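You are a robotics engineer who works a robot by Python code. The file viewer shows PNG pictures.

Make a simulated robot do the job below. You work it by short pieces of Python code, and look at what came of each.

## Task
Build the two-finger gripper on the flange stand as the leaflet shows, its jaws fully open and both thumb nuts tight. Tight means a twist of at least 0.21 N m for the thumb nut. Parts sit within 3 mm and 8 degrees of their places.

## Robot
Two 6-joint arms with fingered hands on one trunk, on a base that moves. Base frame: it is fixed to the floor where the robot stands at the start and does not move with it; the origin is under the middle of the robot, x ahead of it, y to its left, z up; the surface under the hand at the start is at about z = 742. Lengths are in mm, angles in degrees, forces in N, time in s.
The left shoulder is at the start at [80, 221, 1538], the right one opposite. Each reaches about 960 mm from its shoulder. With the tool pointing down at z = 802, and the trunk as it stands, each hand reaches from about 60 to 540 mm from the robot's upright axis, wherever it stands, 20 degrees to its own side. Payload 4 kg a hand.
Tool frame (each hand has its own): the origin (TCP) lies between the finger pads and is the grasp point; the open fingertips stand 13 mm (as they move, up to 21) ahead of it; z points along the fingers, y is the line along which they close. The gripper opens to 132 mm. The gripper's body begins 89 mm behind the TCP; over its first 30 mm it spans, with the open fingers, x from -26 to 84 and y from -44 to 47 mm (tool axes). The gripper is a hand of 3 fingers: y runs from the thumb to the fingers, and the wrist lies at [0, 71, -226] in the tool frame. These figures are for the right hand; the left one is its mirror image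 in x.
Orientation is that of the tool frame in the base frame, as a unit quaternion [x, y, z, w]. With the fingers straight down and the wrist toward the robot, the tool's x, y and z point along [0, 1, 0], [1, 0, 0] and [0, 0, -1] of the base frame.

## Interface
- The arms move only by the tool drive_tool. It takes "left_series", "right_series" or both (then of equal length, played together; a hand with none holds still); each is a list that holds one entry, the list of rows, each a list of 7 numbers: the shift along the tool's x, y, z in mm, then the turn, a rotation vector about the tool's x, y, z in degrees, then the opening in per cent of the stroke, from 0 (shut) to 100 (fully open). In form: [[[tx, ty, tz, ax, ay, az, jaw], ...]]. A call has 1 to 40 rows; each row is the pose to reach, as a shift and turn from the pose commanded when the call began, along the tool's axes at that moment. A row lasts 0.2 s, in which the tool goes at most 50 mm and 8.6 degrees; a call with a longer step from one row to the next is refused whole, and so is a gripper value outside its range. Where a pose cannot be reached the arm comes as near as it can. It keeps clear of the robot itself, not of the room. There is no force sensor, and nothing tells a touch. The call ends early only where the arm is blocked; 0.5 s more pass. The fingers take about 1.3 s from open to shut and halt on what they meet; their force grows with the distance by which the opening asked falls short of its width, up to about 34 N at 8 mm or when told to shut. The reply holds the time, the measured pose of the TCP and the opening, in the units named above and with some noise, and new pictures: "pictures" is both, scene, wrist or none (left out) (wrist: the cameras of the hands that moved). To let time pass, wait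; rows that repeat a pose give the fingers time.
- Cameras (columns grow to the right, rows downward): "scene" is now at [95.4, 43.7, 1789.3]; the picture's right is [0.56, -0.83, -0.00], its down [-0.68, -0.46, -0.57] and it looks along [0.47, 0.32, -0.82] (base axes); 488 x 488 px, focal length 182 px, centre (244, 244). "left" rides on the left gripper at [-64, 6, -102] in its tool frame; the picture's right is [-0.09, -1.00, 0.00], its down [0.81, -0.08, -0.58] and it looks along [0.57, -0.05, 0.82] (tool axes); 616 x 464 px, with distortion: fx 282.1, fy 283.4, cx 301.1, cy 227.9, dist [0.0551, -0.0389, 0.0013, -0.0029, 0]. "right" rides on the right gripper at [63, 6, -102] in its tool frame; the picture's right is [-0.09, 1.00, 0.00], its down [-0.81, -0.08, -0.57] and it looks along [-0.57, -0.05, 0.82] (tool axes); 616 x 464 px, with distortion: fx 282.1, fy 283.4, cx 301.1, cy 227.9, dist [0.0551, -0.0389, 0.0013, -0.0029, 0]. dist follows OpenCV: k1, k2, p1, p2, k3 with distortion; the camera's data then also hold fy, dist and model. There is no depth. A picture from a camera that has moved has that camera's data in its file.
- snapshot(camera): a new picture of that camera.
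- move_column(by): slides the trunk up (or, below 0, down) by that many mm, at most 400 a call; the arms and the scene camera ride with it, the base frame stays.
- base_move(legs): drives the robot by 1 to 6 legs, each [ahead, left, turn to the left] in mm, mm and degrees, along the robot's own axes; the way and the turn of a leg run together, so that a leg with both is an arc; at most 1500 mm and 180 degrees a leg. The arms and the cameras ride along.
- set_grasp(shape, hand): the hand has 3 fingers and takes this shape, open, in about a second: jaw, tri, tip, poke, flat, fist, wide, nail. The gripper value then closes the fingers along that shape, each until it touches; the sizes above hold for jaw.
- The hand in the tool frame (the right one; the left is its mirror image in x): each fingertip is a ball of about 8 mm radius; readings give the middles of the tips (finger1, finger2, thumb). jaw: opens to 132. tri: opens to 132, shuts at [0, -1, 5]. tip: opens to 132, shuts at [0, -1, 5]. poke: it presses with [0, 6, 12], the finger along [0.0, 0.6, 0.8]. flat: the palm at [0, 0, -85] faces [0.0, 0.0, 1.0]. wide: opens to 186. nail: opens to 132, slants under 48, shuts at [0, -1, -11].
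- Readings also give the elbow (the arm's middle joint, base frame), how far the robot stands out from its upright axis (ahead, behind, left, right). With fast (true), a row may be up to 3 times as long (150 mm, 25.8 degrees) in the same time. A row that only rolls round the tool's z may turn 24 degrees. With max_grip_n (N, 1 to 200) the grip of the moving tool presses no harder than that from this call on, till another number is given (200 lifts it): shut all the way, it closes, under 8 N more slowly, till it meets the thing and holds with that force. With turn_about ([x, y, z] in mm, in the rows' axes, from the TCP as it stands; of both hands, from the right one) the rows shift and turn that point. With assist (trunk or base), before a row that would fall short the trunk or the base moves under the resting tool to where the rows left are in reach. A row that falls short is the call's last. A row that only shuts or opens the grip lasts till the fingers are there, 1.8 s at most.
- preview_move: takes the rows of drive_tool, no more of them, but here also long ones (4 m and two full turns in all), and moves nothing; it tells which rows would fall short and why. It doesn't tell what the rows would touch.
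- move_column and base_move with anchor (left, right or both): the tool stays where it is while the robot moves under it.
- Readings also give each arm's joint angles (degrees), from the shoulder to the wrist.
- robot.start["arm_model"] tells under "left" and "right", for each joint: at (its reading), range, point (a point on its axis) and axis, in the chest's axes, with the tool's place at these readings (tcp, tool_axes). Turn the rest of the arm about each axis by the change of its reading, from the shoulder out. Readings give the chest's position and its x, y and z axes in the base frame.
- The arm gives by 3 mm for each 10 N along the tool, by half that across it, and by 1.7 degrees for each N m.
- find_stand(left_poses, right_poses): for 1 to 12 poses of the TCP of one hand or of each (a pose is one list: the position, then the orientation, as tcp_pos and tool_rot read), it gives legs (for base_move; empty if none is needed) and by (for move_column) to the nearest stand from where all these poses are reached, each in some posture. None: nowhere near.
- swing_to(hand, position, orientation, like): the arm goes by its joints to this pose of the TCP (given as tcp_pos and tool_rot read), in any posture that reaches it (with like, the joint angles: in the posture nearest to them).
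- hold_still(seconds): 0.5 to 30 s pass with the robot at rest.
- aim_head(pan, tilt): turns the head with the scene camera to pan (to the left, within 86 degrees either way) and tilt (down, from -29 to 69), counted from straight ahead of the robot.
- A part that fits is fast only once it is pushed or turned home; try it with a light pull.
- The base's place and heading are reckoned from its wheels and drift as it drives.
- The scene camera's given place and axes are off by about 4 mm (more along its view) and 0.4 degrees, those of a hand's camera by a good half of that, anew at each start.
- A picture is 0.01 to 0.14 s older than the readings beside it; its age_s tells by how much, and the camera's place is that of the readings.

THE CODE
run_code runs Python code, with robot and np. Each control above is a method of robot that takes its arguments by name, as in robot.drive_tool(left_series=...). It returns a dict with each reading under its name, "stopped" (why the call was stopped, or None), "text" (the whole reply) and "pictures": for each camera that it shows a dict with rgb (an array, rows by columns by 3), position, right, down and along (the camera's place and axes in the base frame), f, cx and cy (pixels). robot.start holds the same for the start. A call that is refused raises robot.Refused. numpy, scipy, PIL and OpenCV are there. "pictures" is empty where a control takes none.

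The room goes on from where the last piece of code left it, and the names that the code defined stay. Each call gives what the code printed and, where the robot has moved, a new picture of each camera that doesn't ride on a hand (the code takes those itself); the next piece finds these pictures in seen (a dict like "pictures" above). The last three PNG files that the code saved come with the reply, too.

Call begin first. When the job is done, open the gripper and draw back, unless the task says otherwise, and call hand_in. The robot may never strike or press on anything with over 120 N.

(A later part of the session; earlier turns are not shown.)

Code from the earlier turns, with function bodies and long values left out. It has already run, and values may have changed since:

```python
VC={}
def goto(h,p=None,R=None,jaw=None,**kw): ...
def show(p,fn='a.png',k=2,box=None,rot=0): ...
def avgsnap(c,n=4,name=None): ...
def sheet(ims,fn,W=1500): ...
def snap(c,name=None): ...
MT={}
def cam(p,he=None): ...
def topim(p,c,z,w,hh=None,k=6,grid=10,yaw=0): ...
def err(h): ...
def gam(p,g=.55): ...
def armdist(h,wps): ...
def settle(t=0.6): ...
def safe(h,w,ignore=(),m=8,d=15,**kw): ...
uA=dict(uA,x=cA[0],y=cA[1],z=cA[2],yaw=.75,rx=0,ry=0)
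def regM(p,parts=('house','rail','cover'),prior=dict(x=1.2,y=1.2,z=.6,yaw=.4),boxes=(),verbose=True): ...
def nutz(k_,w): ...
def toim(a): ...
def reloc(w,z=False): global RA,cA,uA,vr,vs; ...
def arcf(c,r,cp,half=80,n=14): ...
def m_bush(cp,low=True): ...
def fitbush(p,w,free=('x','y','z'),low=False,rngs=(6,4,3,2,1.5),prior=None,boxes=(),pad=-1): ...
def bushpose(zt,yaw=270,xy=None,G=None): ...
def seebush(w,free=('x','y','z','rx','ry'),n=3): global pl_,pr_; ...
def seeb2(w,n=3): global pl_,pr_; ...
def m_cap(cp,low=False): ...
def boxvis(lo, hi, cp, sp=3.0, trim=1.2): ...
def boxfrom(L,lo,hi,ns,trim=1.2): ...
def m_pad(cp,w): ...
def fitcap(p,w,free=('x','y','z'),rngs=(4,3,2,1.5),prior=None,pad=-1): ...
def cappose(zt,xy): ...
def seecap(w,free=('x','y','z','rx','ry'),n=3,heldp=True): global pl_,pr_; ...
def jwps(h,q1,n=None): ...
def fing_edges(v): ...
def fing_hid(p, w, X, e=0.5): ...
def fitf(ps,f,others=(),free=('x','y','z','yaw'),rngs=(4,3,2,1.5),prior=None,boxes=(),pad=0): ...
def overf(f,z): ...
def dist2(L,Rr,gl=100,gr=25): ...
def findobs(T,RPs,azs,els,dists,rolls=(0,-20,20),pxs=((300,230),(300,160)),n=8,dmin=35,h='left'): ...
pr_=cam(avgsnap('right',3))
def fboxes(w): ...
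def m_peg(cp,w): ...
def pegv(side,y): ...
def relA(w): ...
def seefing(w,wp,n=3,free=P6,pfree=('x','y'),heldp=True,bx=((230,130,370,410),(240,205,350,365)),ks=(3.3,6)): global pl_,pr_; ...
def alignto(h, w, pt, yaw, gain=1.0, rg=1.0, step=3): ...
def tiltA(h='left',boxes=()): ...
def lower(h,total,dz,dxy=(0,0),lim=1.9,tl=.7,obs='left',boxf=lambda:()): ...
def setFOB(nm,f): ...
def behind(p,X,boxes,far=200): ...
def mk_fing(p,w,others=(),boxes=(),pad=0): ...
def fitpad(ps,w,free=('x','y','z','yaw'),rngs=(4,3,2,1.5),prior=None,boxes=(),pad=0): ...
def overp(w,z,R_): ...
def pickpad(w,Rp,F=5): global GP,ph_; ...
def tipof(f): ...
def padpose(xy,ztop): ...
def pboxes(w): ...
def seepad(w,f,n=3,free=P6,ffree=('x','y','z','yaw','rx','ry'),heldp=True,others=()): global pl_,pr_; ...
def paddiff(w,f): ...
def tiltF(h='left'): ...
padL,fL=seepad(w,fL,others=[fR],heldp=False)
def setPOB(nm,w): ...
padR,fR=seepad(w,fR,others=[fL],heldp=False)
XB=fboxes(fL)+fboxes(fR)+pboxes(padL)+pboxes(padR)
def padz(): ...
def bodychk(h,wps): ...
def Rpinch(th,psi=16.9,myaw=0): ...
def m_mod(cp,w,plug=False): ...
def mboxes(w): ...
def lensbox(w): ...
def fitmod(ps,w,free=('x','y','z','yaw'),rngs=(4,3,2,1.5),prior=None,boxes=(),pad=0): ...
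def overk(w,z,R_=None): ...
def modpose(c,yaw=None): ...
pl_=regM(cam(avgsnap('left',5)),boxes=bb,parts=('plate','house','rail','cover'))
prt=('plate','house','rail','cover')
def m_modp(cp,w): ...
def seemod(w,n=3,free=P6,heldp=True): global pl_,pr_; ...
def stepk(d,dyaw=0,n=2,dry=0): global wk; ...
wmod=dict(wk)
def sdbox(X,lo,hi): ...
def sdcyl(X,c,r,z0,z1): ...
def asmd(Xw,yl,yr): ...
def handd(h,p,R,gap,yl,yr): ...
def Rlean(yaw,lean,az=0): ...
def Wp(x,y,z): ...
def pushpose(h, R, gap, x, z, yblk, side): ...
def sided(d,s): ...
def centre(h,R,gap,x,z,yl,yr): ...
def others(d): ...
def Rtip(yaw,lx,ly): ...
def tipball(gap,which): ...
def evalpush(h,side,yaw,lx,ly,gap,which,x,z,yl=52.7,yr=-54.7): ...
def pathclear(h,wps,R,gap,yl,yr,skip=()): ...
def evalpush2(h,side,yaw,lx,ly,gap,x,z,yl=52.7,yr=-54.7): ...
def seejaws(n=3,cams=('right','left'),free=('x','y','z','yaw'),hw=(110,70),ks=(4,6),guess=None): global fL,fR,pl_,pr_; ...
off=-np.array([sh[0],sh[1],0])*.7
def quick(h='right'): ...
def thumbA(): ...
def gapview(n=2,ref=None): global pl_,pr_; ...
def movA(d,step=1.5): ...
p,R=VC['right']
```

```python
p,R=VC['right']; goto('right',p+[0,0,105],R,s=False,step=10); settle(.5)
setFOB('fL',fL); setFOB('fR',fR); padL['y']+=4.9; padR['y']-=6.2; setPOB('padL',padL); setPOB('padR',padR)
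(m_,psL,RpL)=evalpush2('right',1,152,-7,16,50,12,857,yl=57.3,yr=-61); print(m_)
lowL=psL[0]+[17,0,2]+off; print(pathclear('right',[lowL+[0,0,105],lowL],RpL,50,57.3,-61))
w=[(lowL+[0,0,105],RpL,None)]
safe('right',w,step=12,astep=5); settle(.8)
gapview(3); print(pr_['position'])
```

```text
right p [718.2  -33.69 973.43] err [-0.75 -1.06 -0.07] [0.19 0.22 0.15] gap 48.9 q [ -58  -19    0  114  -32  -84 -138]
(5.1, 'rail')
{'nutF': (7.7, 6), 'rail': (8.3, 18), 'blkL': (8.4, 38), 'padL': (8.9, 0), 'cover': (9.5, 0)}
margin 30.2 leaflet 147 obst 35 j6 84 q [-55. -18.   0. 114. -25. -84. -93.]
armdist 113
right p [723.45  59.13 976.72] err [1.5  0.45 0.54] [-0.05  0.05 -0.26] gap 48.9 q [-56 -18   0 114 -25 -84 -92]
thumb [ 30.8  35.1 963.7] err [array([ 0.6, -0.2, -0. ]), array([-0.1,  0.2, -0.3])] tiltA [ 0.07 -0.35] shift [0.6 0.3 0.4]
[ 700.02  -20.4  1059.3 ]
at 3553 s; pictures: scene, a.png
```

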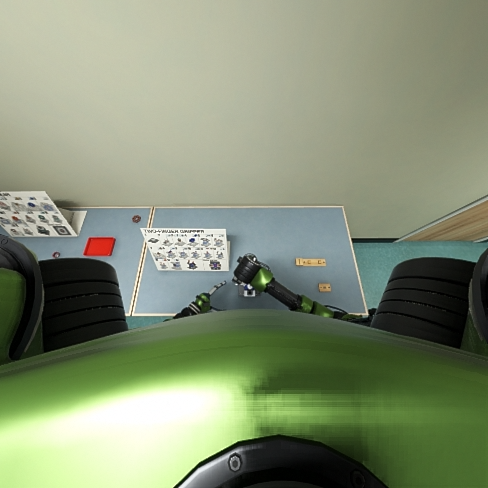

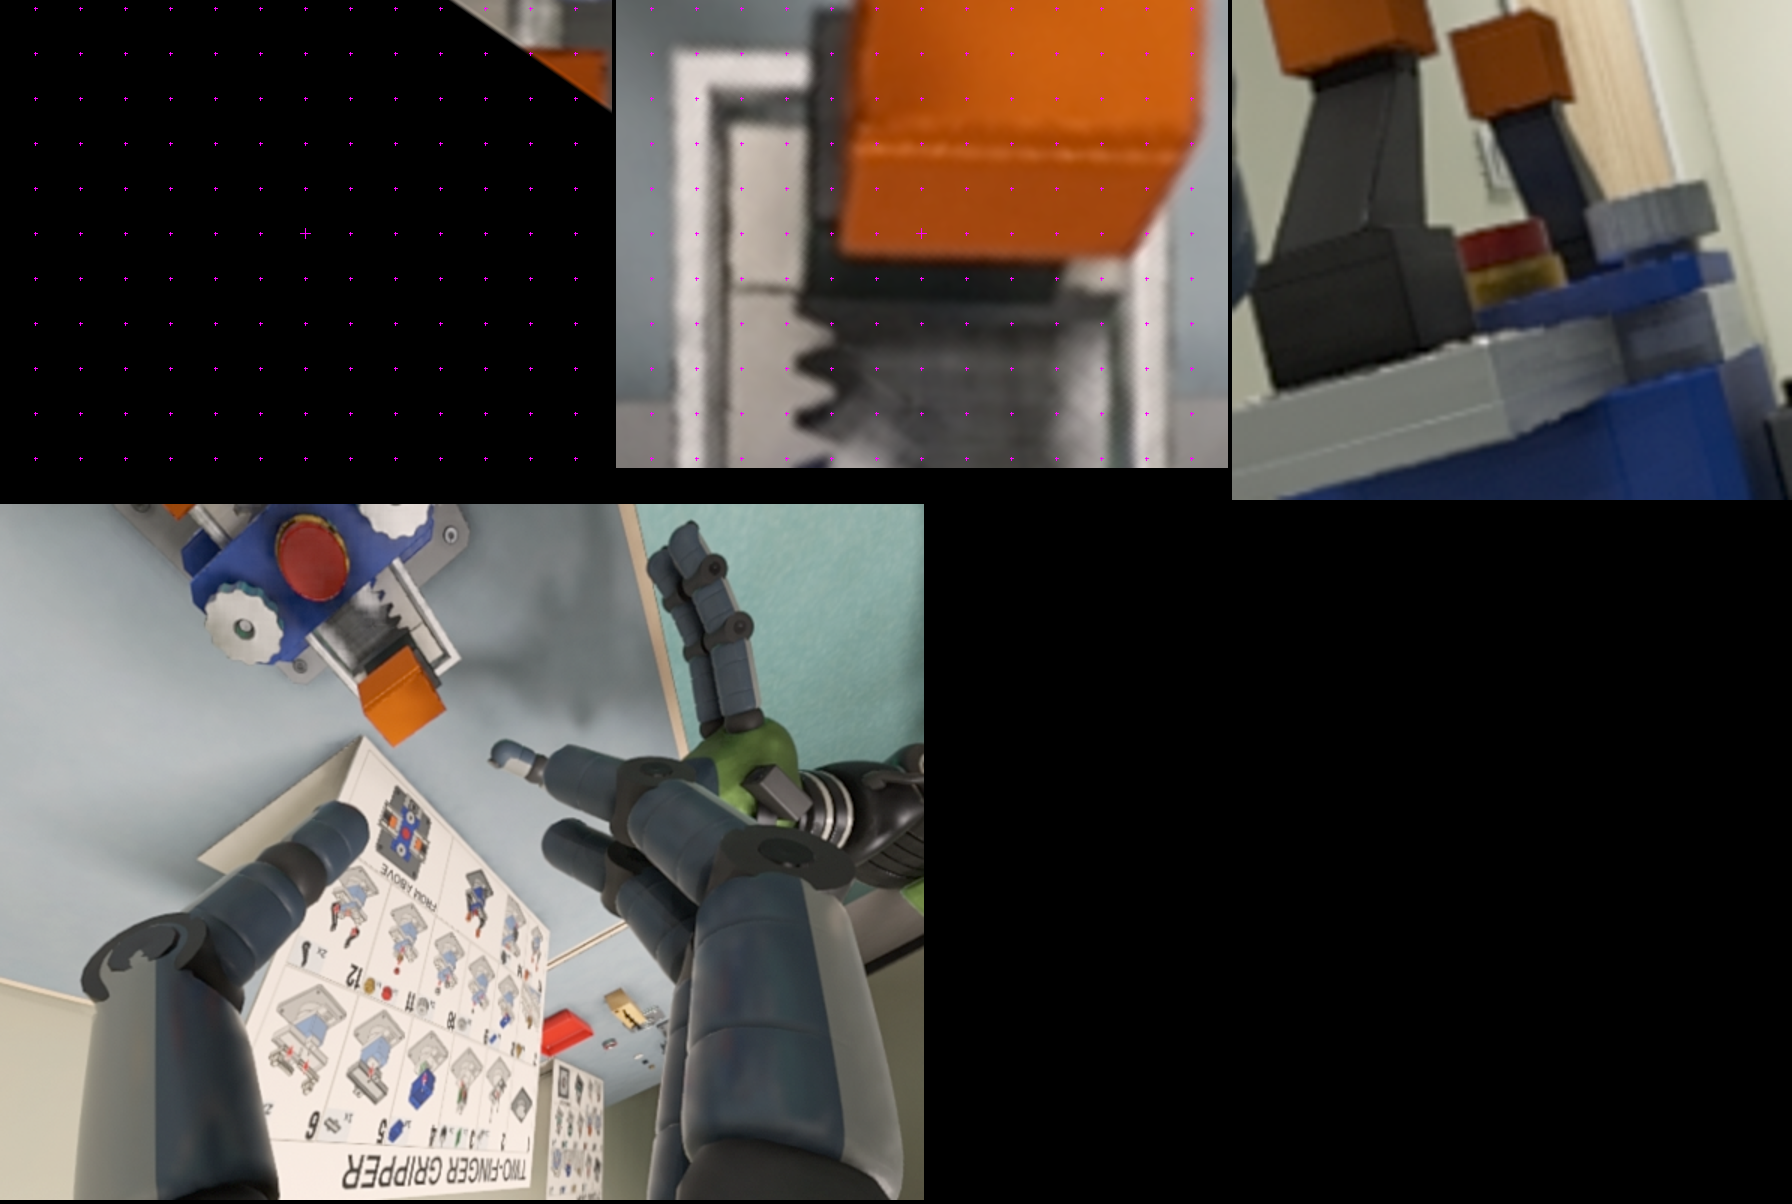

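```python
sh=pr_['shift']; lowL=psL[0]+[17,0,2]-np.array([sh[0],sh[1],0])*.5
print(armdist('right',[(lowL,RpL,None),(lowL+[-18,8,-3],RpL,None)]))
goto('right',lowL+[0,0,55],RpL,step=10); settle(.6); quick()
```

```text
34.69476610714399
right p [720.76  59.96 926.2 ] err [-0.28  0.87  0.03] [-0.11 -0.32  0.29] gap 48.9 q [-57 -18   0 106 -26 -77 -88]
{'padL': 7.3}
at 3556 s; pictures: scene, a.png
```

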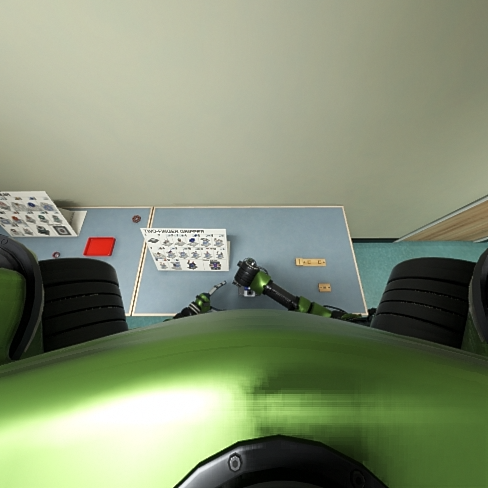

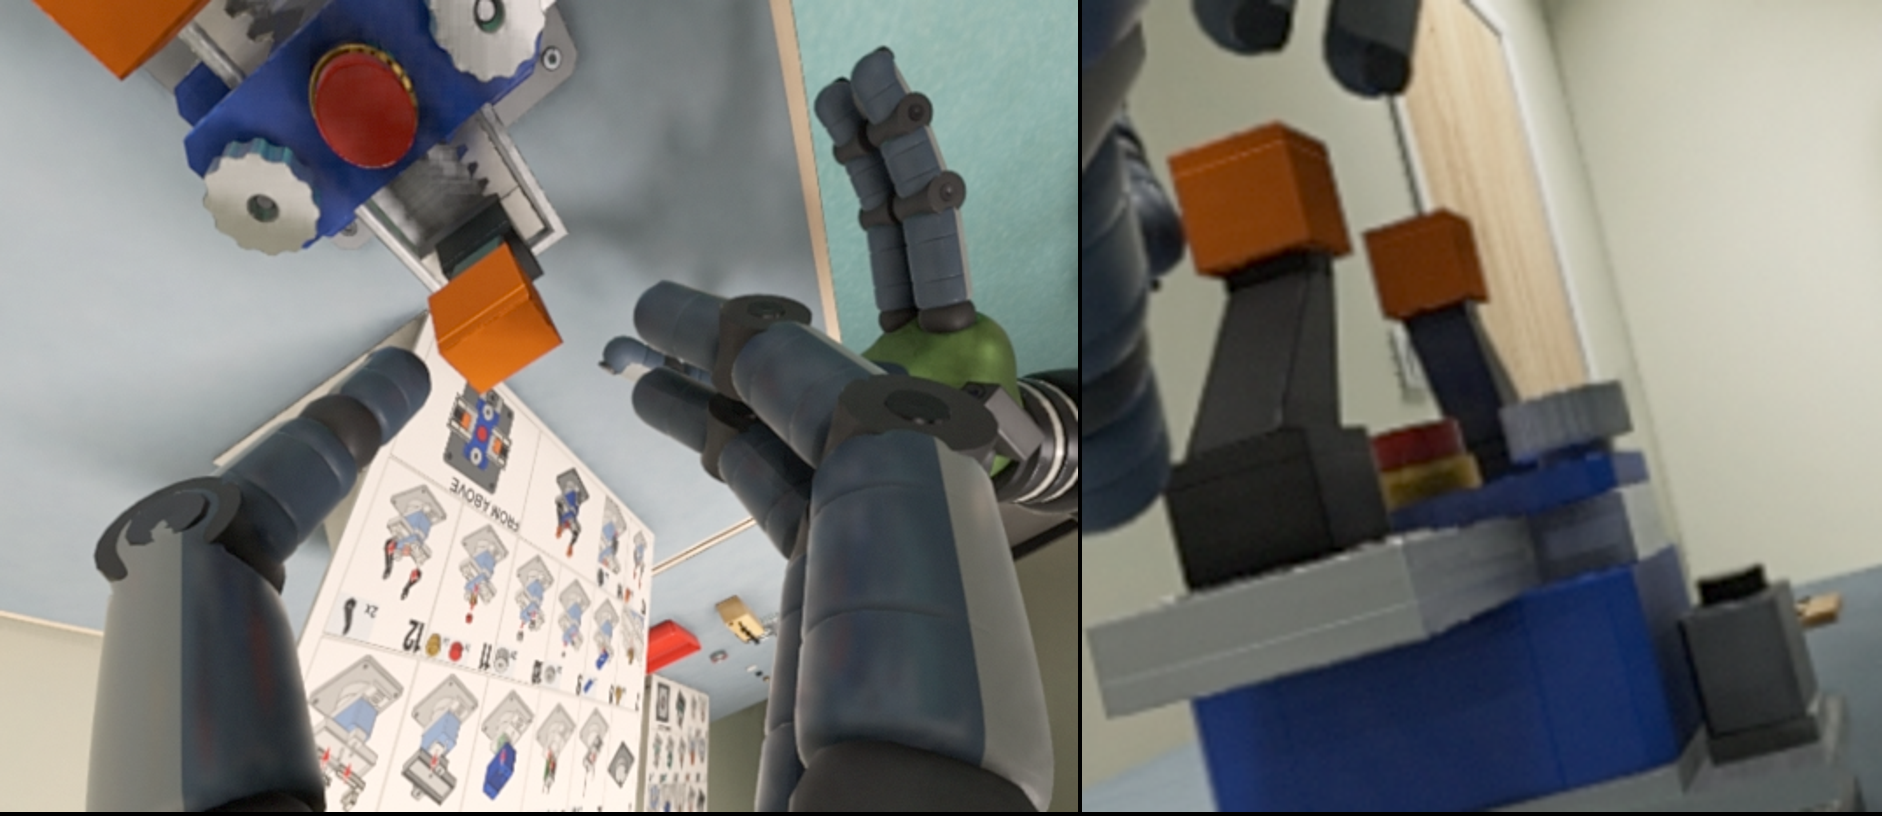

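```python
G_=np.array([(x,y,z) for x in np.linspace(45,84,8) for y in np.linspace(-14,26,9) for z in (-89,-100,-120,-140)],float)
for d in ([0,0,0],[-17,0,-4],[-17,7,-4]):
    D=asmd(G_@RpL.T+lowL+d,57.3,-61); print({k:round(v.min(),1) for k,v in D.items() if v.min()<30}, (G_@RpL.T+lowL+d)[:,2].min())
q=cam(snap('left')); show(gam(q,.7),'a.png',k=2.5,rot=180)
```

```text
{'padR': np.float64(14.7)} 937.1296564355739
{'padR': np.float64(17.1)} 933.1296564355739
{'padR': np.float64(18.2)} 933.1296564355739
at 3556 s; pictures: a.png
```

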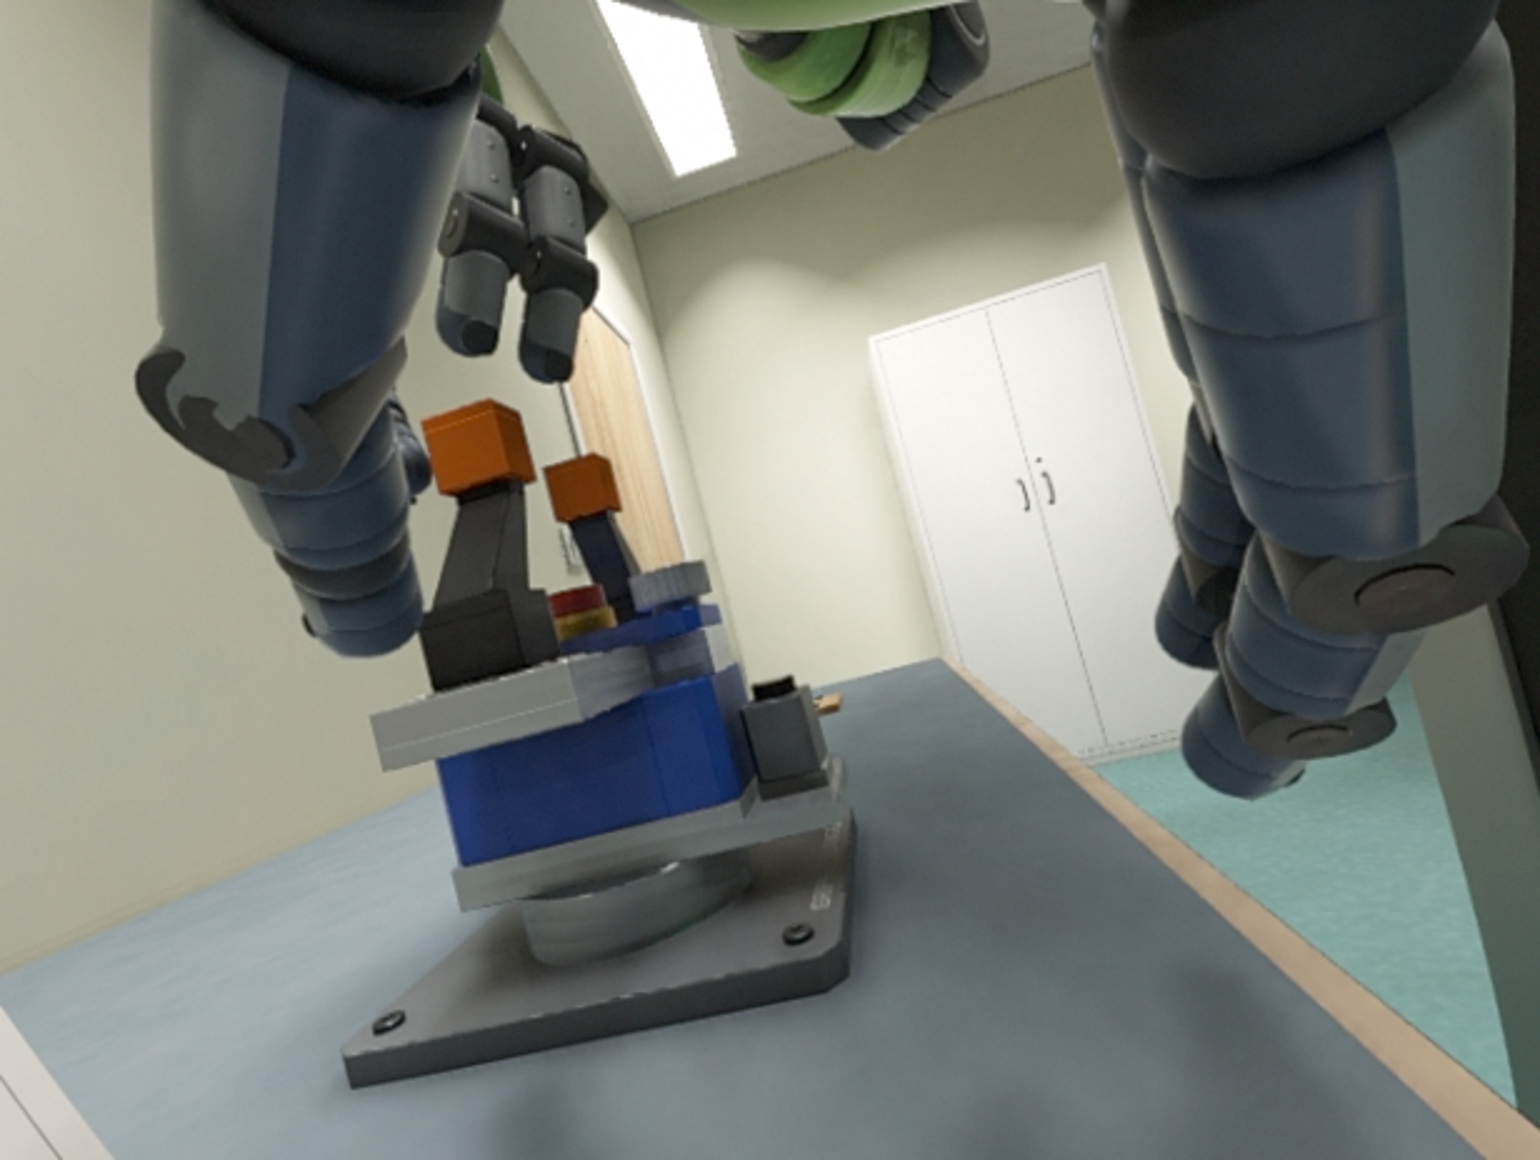

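```python
goto('right',lowL+[1,0,20],RpL,step=6,s=False); settle(.5)
print(tiltA('left',XB).round(2))
goto('right',lowL+[.5,0,0],RpL,step=4,s=False); settle(.5)
gapview(2)
```

```text
right p [721.65  59.19 891.87] err [-0.39  0.1   0.69] [-0.12 -0.25  0.3 ] gap 48.9 q [-56 -16   0  99 -27 -72 -86]
[ 0.11 -0.38]
right p [721.49  59.53 871.68] err [-0.05  0.45  0.5 ] [-0.22 -0.26  0.27] gap 48.9 q [-57 -16   0  95 -28 -69 -84]
thumb [ 29.4  36.2 859.8] err [array([0.1, 0.8, 0.6]), array([-0.1, -0.3,  0.3])] tiltA [ 0.12 -0.37] shift [-0.  -0.3  0.6]
at 3560 s; pictures: scene, a.png
```

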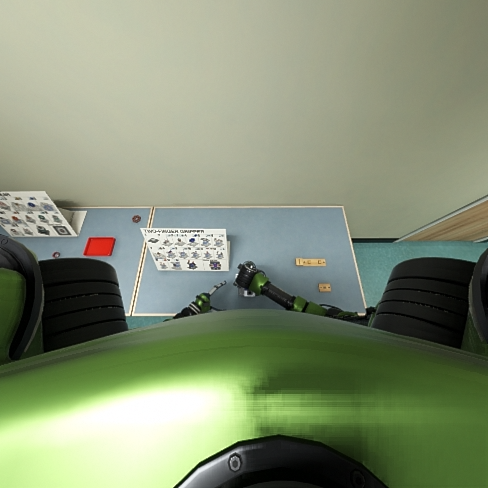

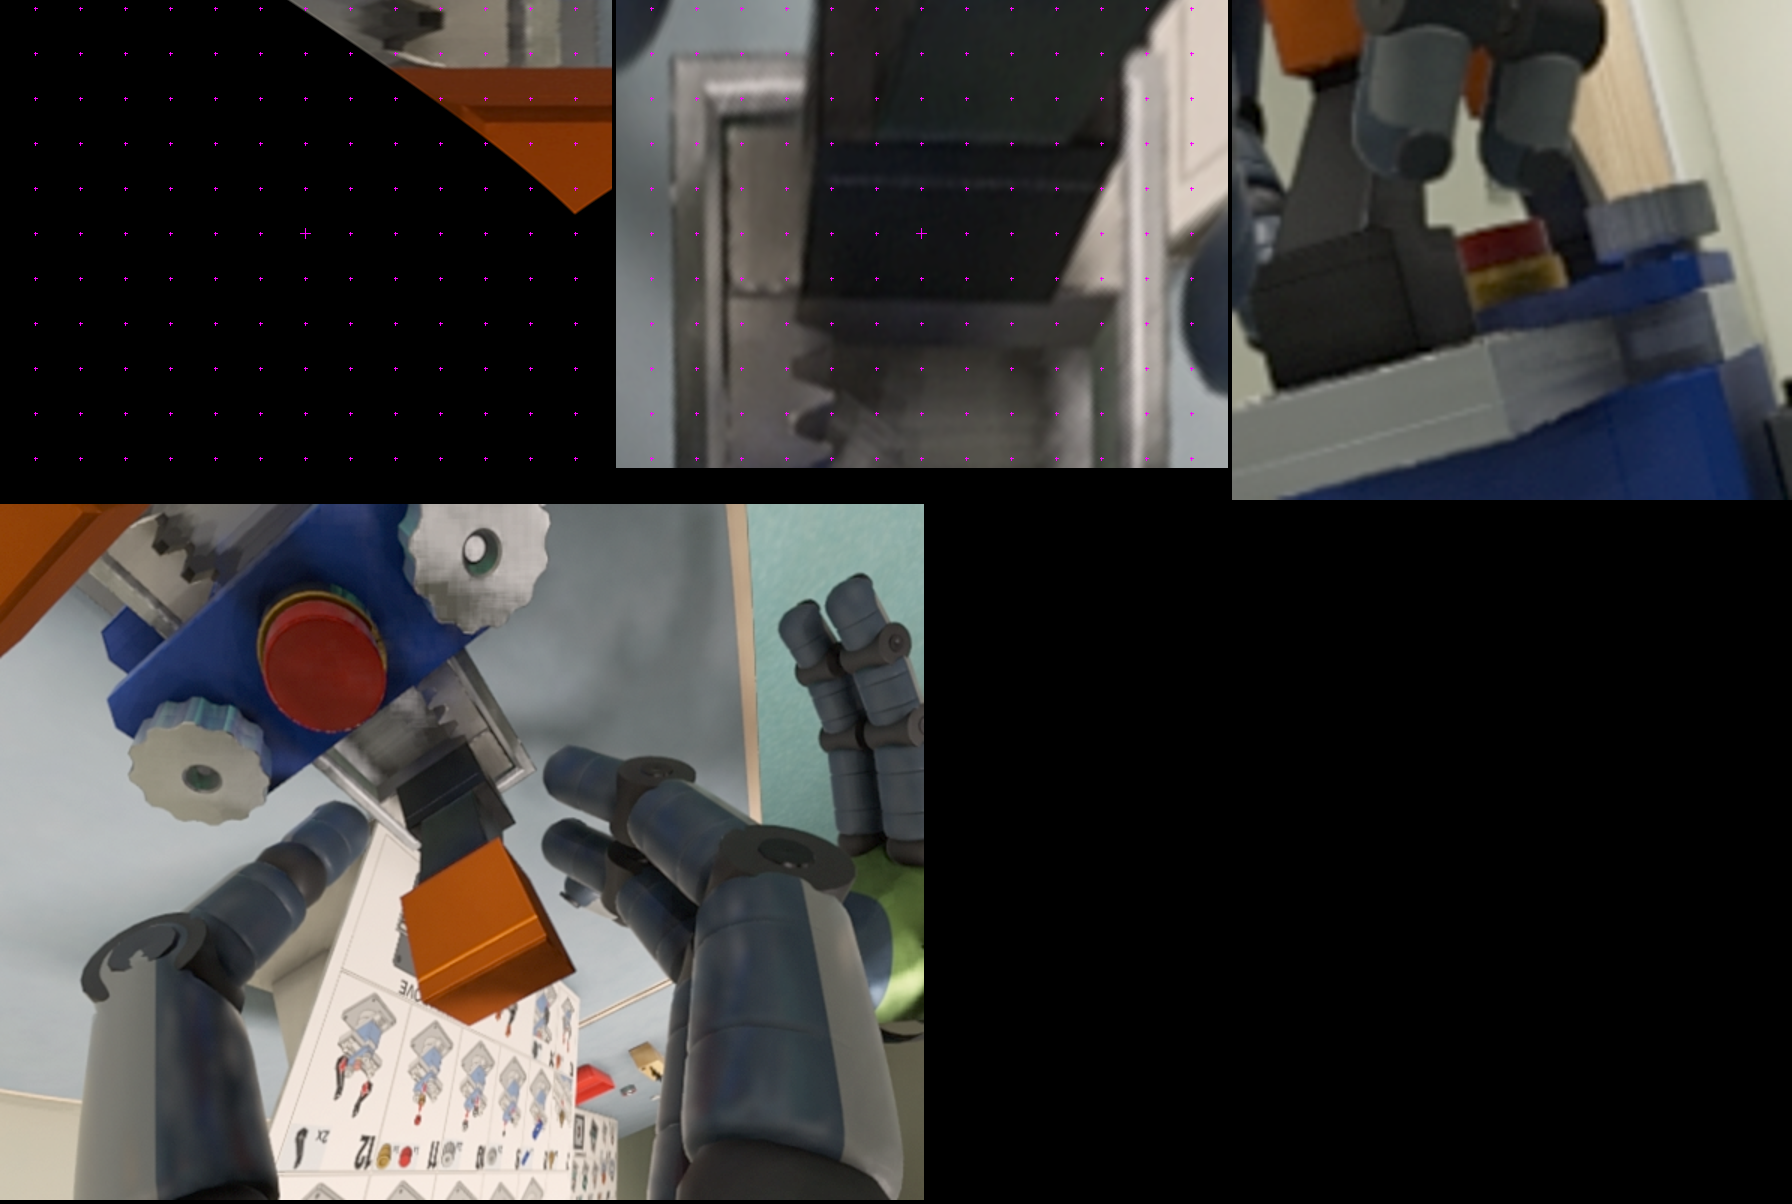

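```python
def gapviewL(n=3):
    global pr_,pl_
    bb=fboxes(fL)+fboxes(fR)+[(f,(-12.5,10,57),(12.5,28,81)) for f in (fL,fR)]+[(wmod,(-12,-16,-7),(12,16,33))]
    pr_=regM(cam(avgsnap('right',n)),verbose=False,boxes=bb,parts=prt)
    im=topim(gam(pr_,.8),Wp(0,55,0),840.3,34,26,k=9,grid=5,yaw=uA['yaw']+90); HIST.append(im)
    sheet(HIST[-6:],'a.png',1900); print('thumb',thumbA(),'err',[x.round(1) for x in err('right')],'tiltA',tiltA('left',bb).round(2),'shift',pr_['shift'].round(1))
HIST=[]
movA((-17.5,-.5,-2.5),step=3); gapviewL()
movA((0,4,0),step=1); gapviewL()
```

```text
thumb [ 11.7  35.6 857.8] err [array([0.2, 0.9, 1.2]), array([-0.1, -0.3,  0.3])] tiltA [ 0.23 -0.32] shift [-0.4 -0.5  0.5]
thumb [ 11.3  40.  857.5] err [array([-0.6,  0.6,  0.5]), array([-0.2, -0.3,  0.2])] tiltA [ 0.18 -0.34] shift [-0.   0.3  0.9]
at 3563 s; pictures: scene, a.png
```

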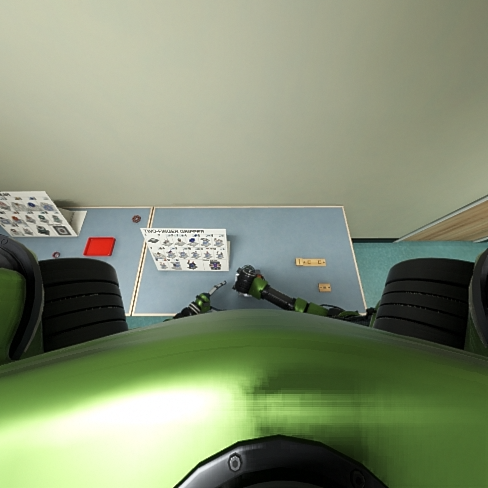

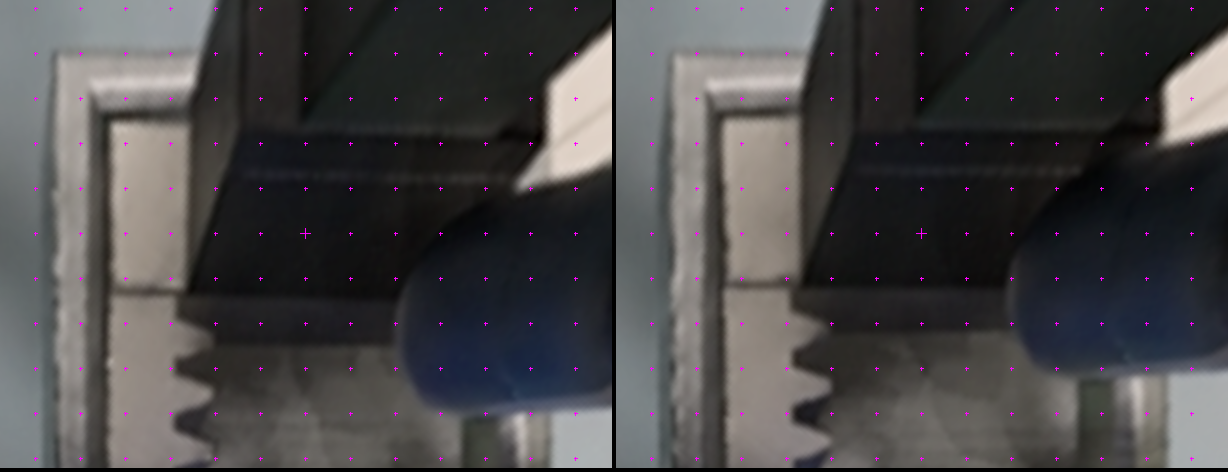

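```python
for i in range(2):
    movA((0,1.1,0),step=.55); gapviewL()
```

```text
thumb [ 13.1  39.3 858.7] err [array([-0.3,  0. ,  0.4]), array([-0.2, -0.3,  0.2])] tiltA [ 0.25 -0.34] shift [0.  0.3 1.2]
thumb [ 12.   41.9 858.1] err [array([-0.8,  0.3, -0.4]), array([-0.2, -0.2,  0.3])] tiltA [ 0.19 -0.34] shift [0.7 0.3 1.3]
at 3566 s; pictures: scene, a.png
```

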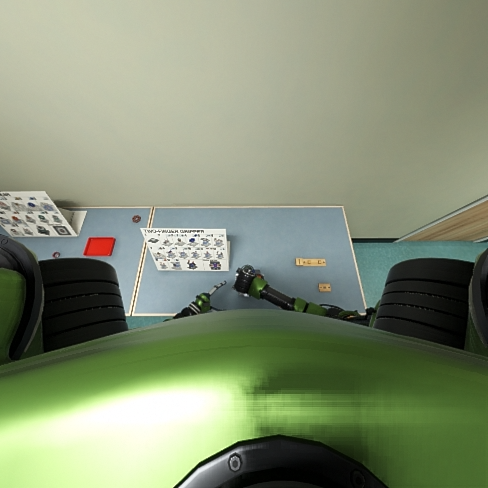

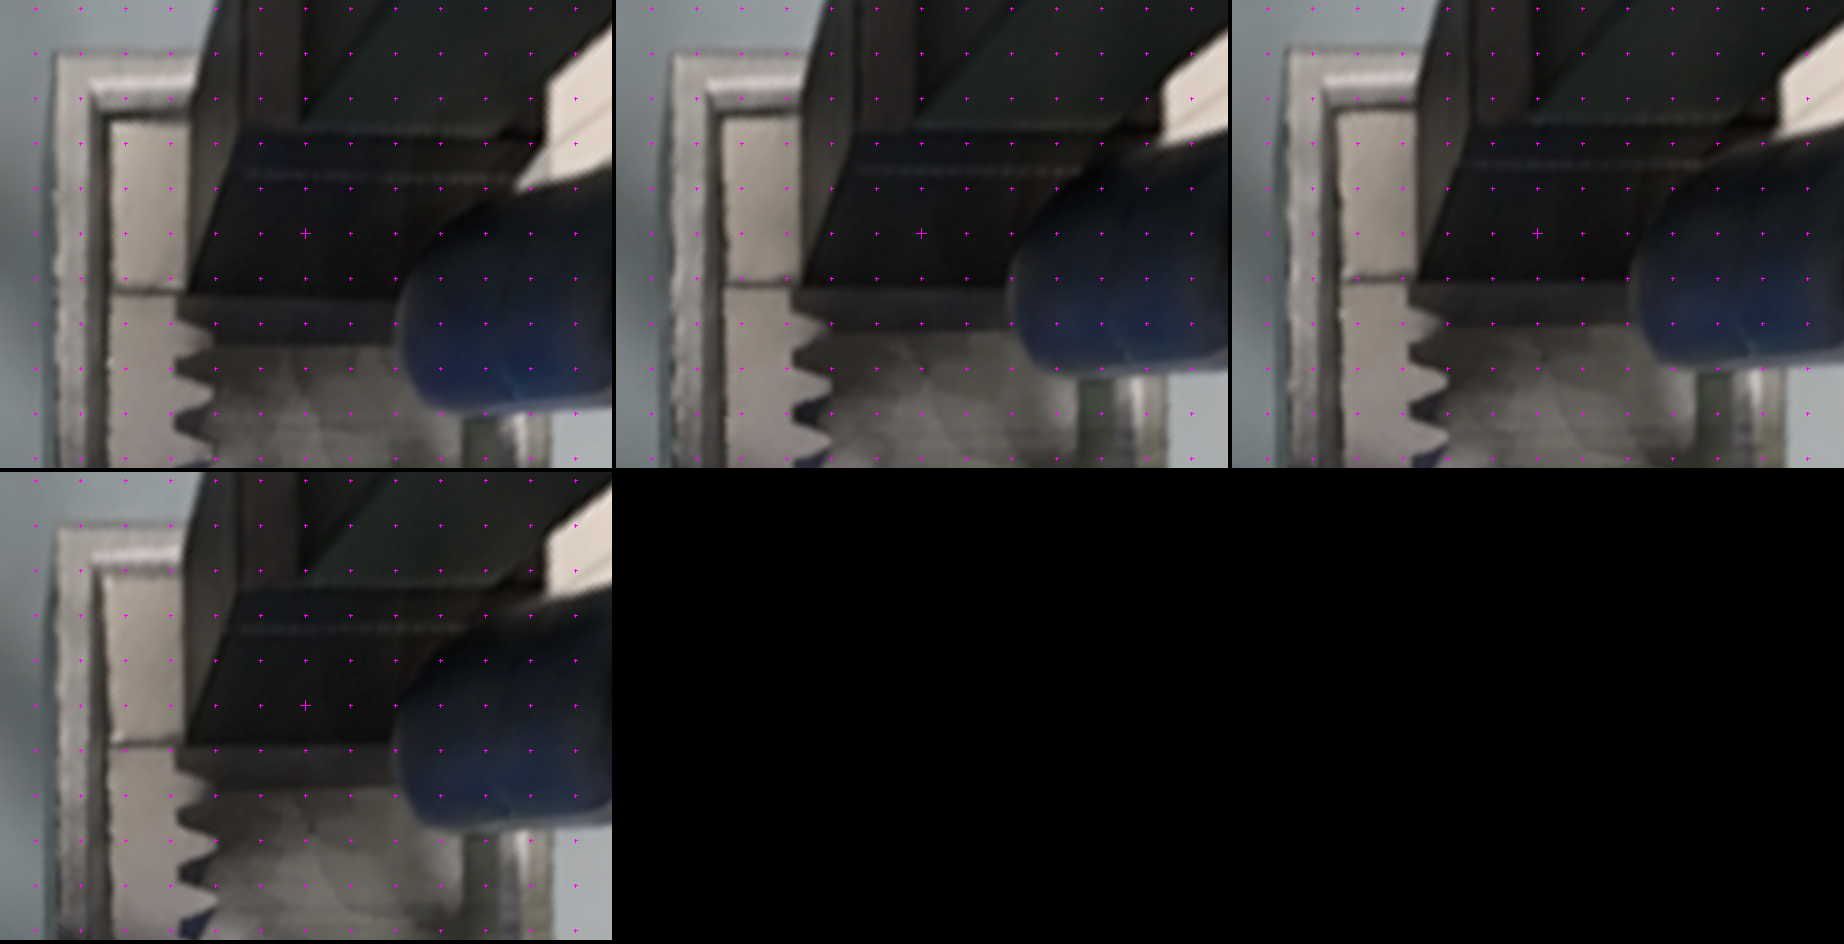

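```python
for i in range(2):
    movA((0,.9,0),step=.45); gapviewL()
```

```text
thumb [ 11.9  42.1 858.3] err [array([-0.2,  0.5,  0.1]), array([-0.1, -0.3,  0.3])] tiltA [ 0.24 -0.26] shift [ 0.  -0.7  1. ]
thumb [ 12.7  42.9 858.1] err [array([-0.7,  0.5,  0.6]), array([-0.2, -0.3,  0.2])] tiltA [ 0.24 -0.34] shift [0.1 0.1 0.5]
at 3569 s; pictures: scene, a.png
```

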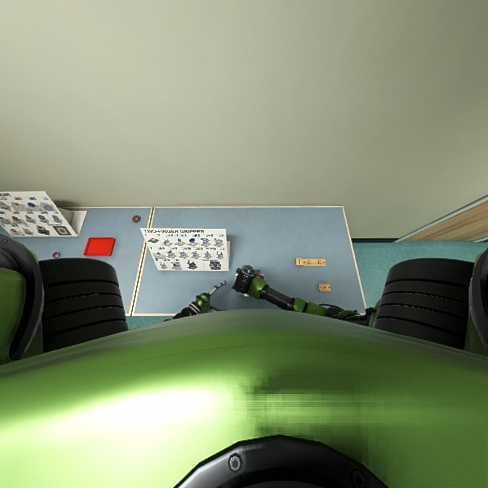

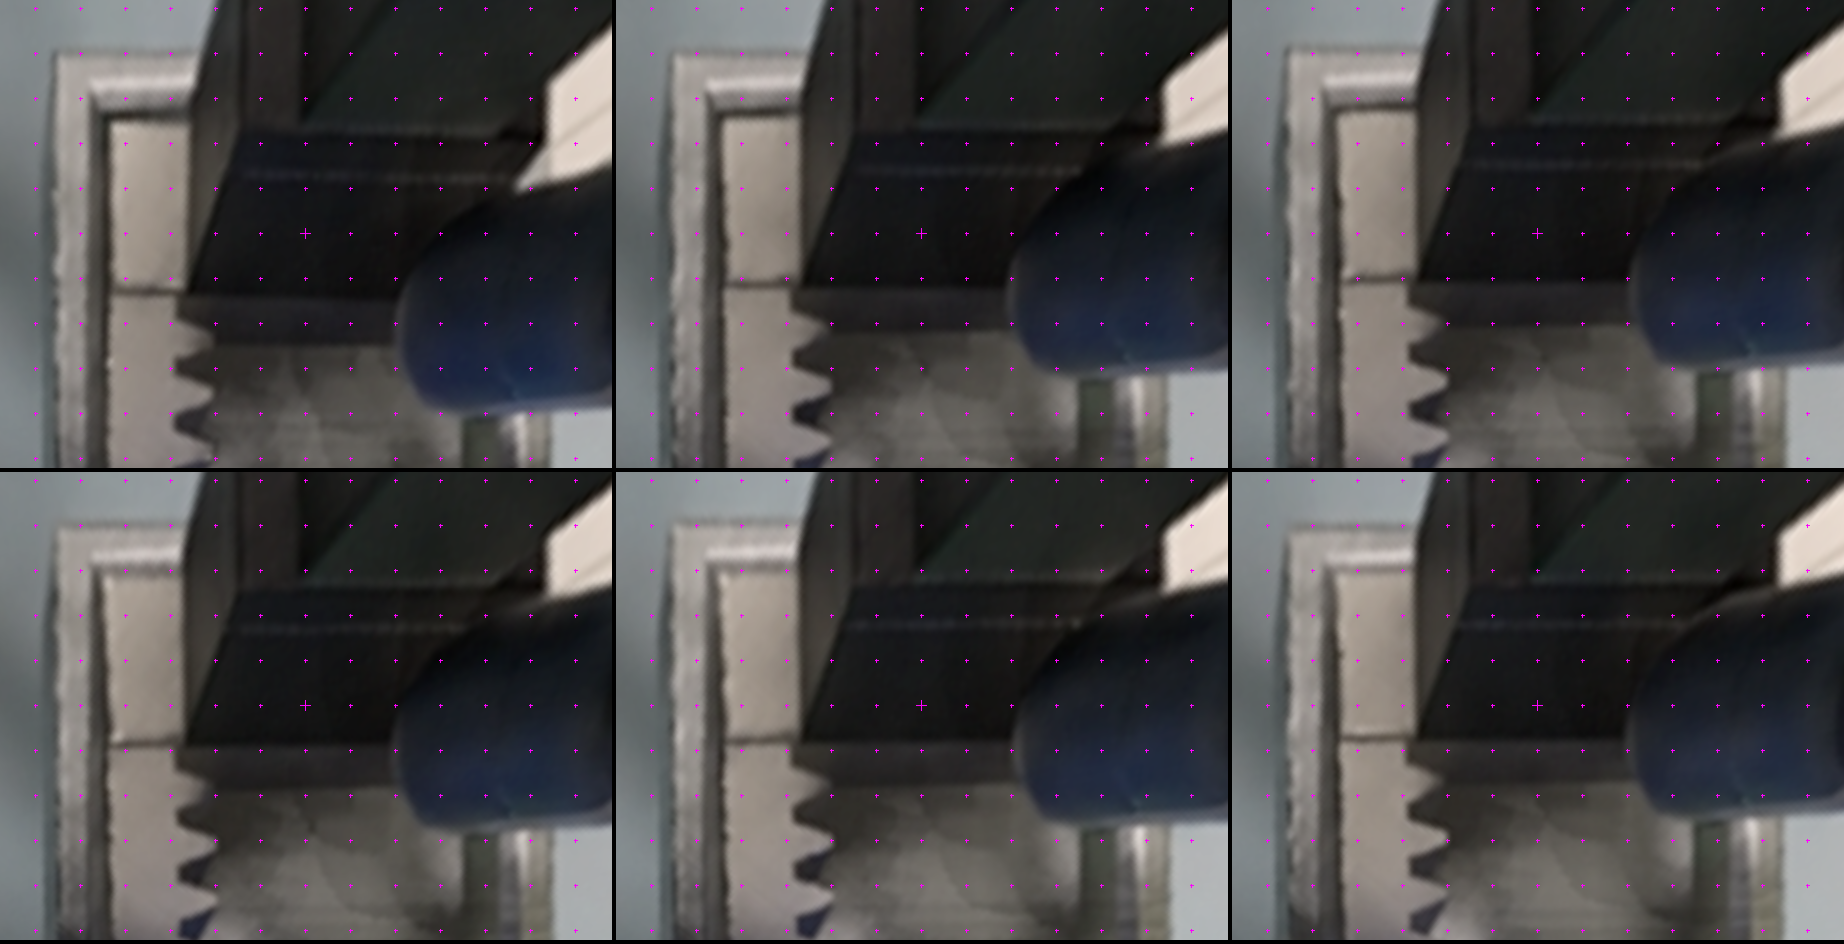

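```python
movA((0,.9,0),step=.45); gapviewL()
```

```text
thumb [ 11.4  43.4 857.9] err [array([-0.4, -0.1,  0.4]), array([-0.2, -0.2,  0.2])] tiltA [ 0.25 -0.28] shift [-0.1 -0.2  0.5]
at 3570 s; pictures: scene, a.png
```

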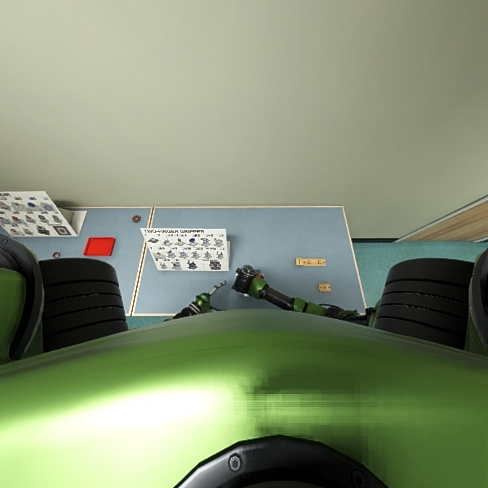

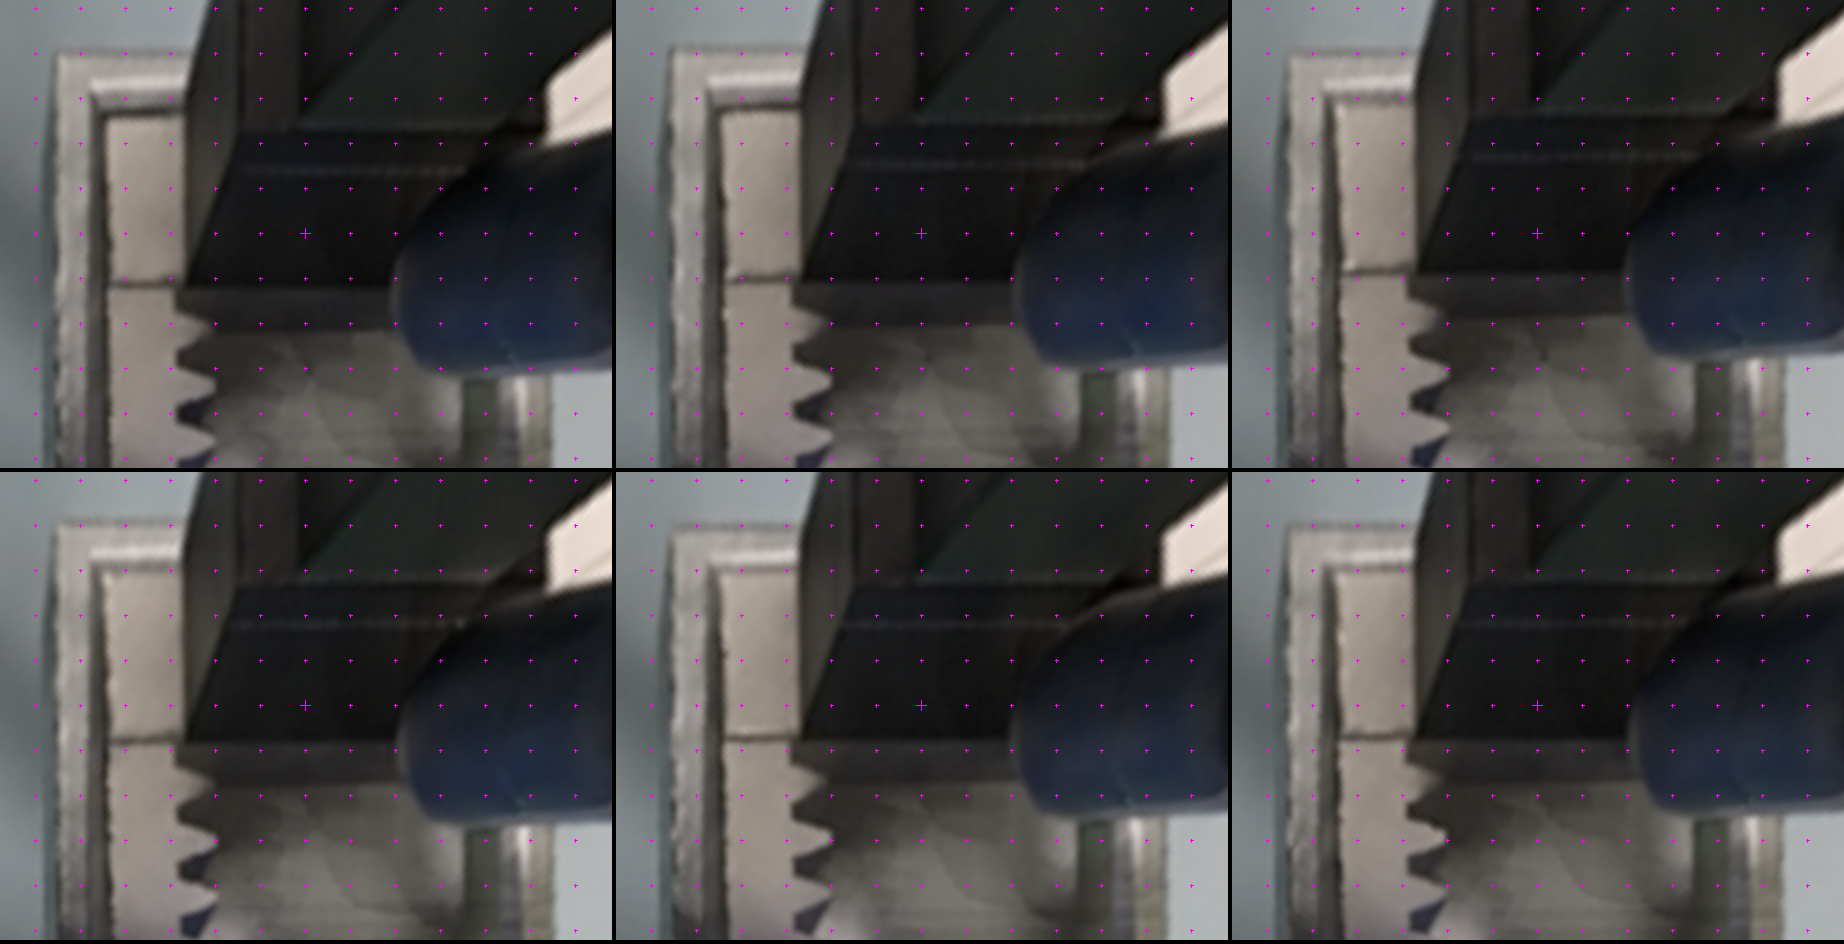

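```python
movA((0,-5.5,1),step=2); movA((18,0,2.5),step=4); gapviewL()
fL['y']+=3.2; padL['y']+=3.2; setFOB('fL',fL); setPOB('padL',padL)
p,R=VC['right']; pc=pathclear('right',[p,p+[0,0,110]],R,50,60.6,-60.9); print(pc)
assert min(v[0] for v in pc.values())>5
goto('right',p+[0,0,110],R,s=False,step=9); settle(.5)
# camera straight over the left end of the rail
Rv=Rtip(180,0,-20); t_,Rm_=MT['right']
Pv=Wp(0,66,1085)-Rv@t_; print(Pv)
safe('right',[(Pv,Rv,None)],step=12,astep=5); settle(.8)
gapview(4); print(pr_['position']); PV1=pr_
```

```text
thumb [ 30.1  37.9 861. ] err [array([-0.4, -0.3, -0.1]), array([-0.1, -0.3,  0.2])] tiltA [ 0.18 -0.33] shift [ 0.3 -0.1  0.4]
{'padL': (9.0, 0), 'blkL': (9.1, 38), 'rail': (9.2, 18), 'shL': (10.4, 38), 'nutF': (10.9, 6)}
right p [720.88  63.94 983.1 ] err [-1.19  1.96  0.93] [-0.1  -0.3   0.33] gap 48.2 q [-57 -18   0 115 -26 -86 -92]
[726.51 100.9  968.06]
margin 20.1 leaflet 116 obst 42 j6 87 q [ -72.    1.    0.   91.  -44.  -95. -118.]
armdist 79
right p [725.53 100.92 968.26] err [-0.98  0.02  0.2 ] [ 0.    0.25 -0.34] gap 48.2 q [ -73    1    0   92  -44  -96 -118]
thumb [ 38.4  88.6 964.8] err [array([-0.3, -0.2,  0.2]), array([ 0.1,  0.2, -0.4])] tiltA [ 0.27 -0.05] shift [-0.6 -0.3  0.4]
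[ 721.79   73.88 1082.42]
at 3580 s; pictures: scene, a.png
```

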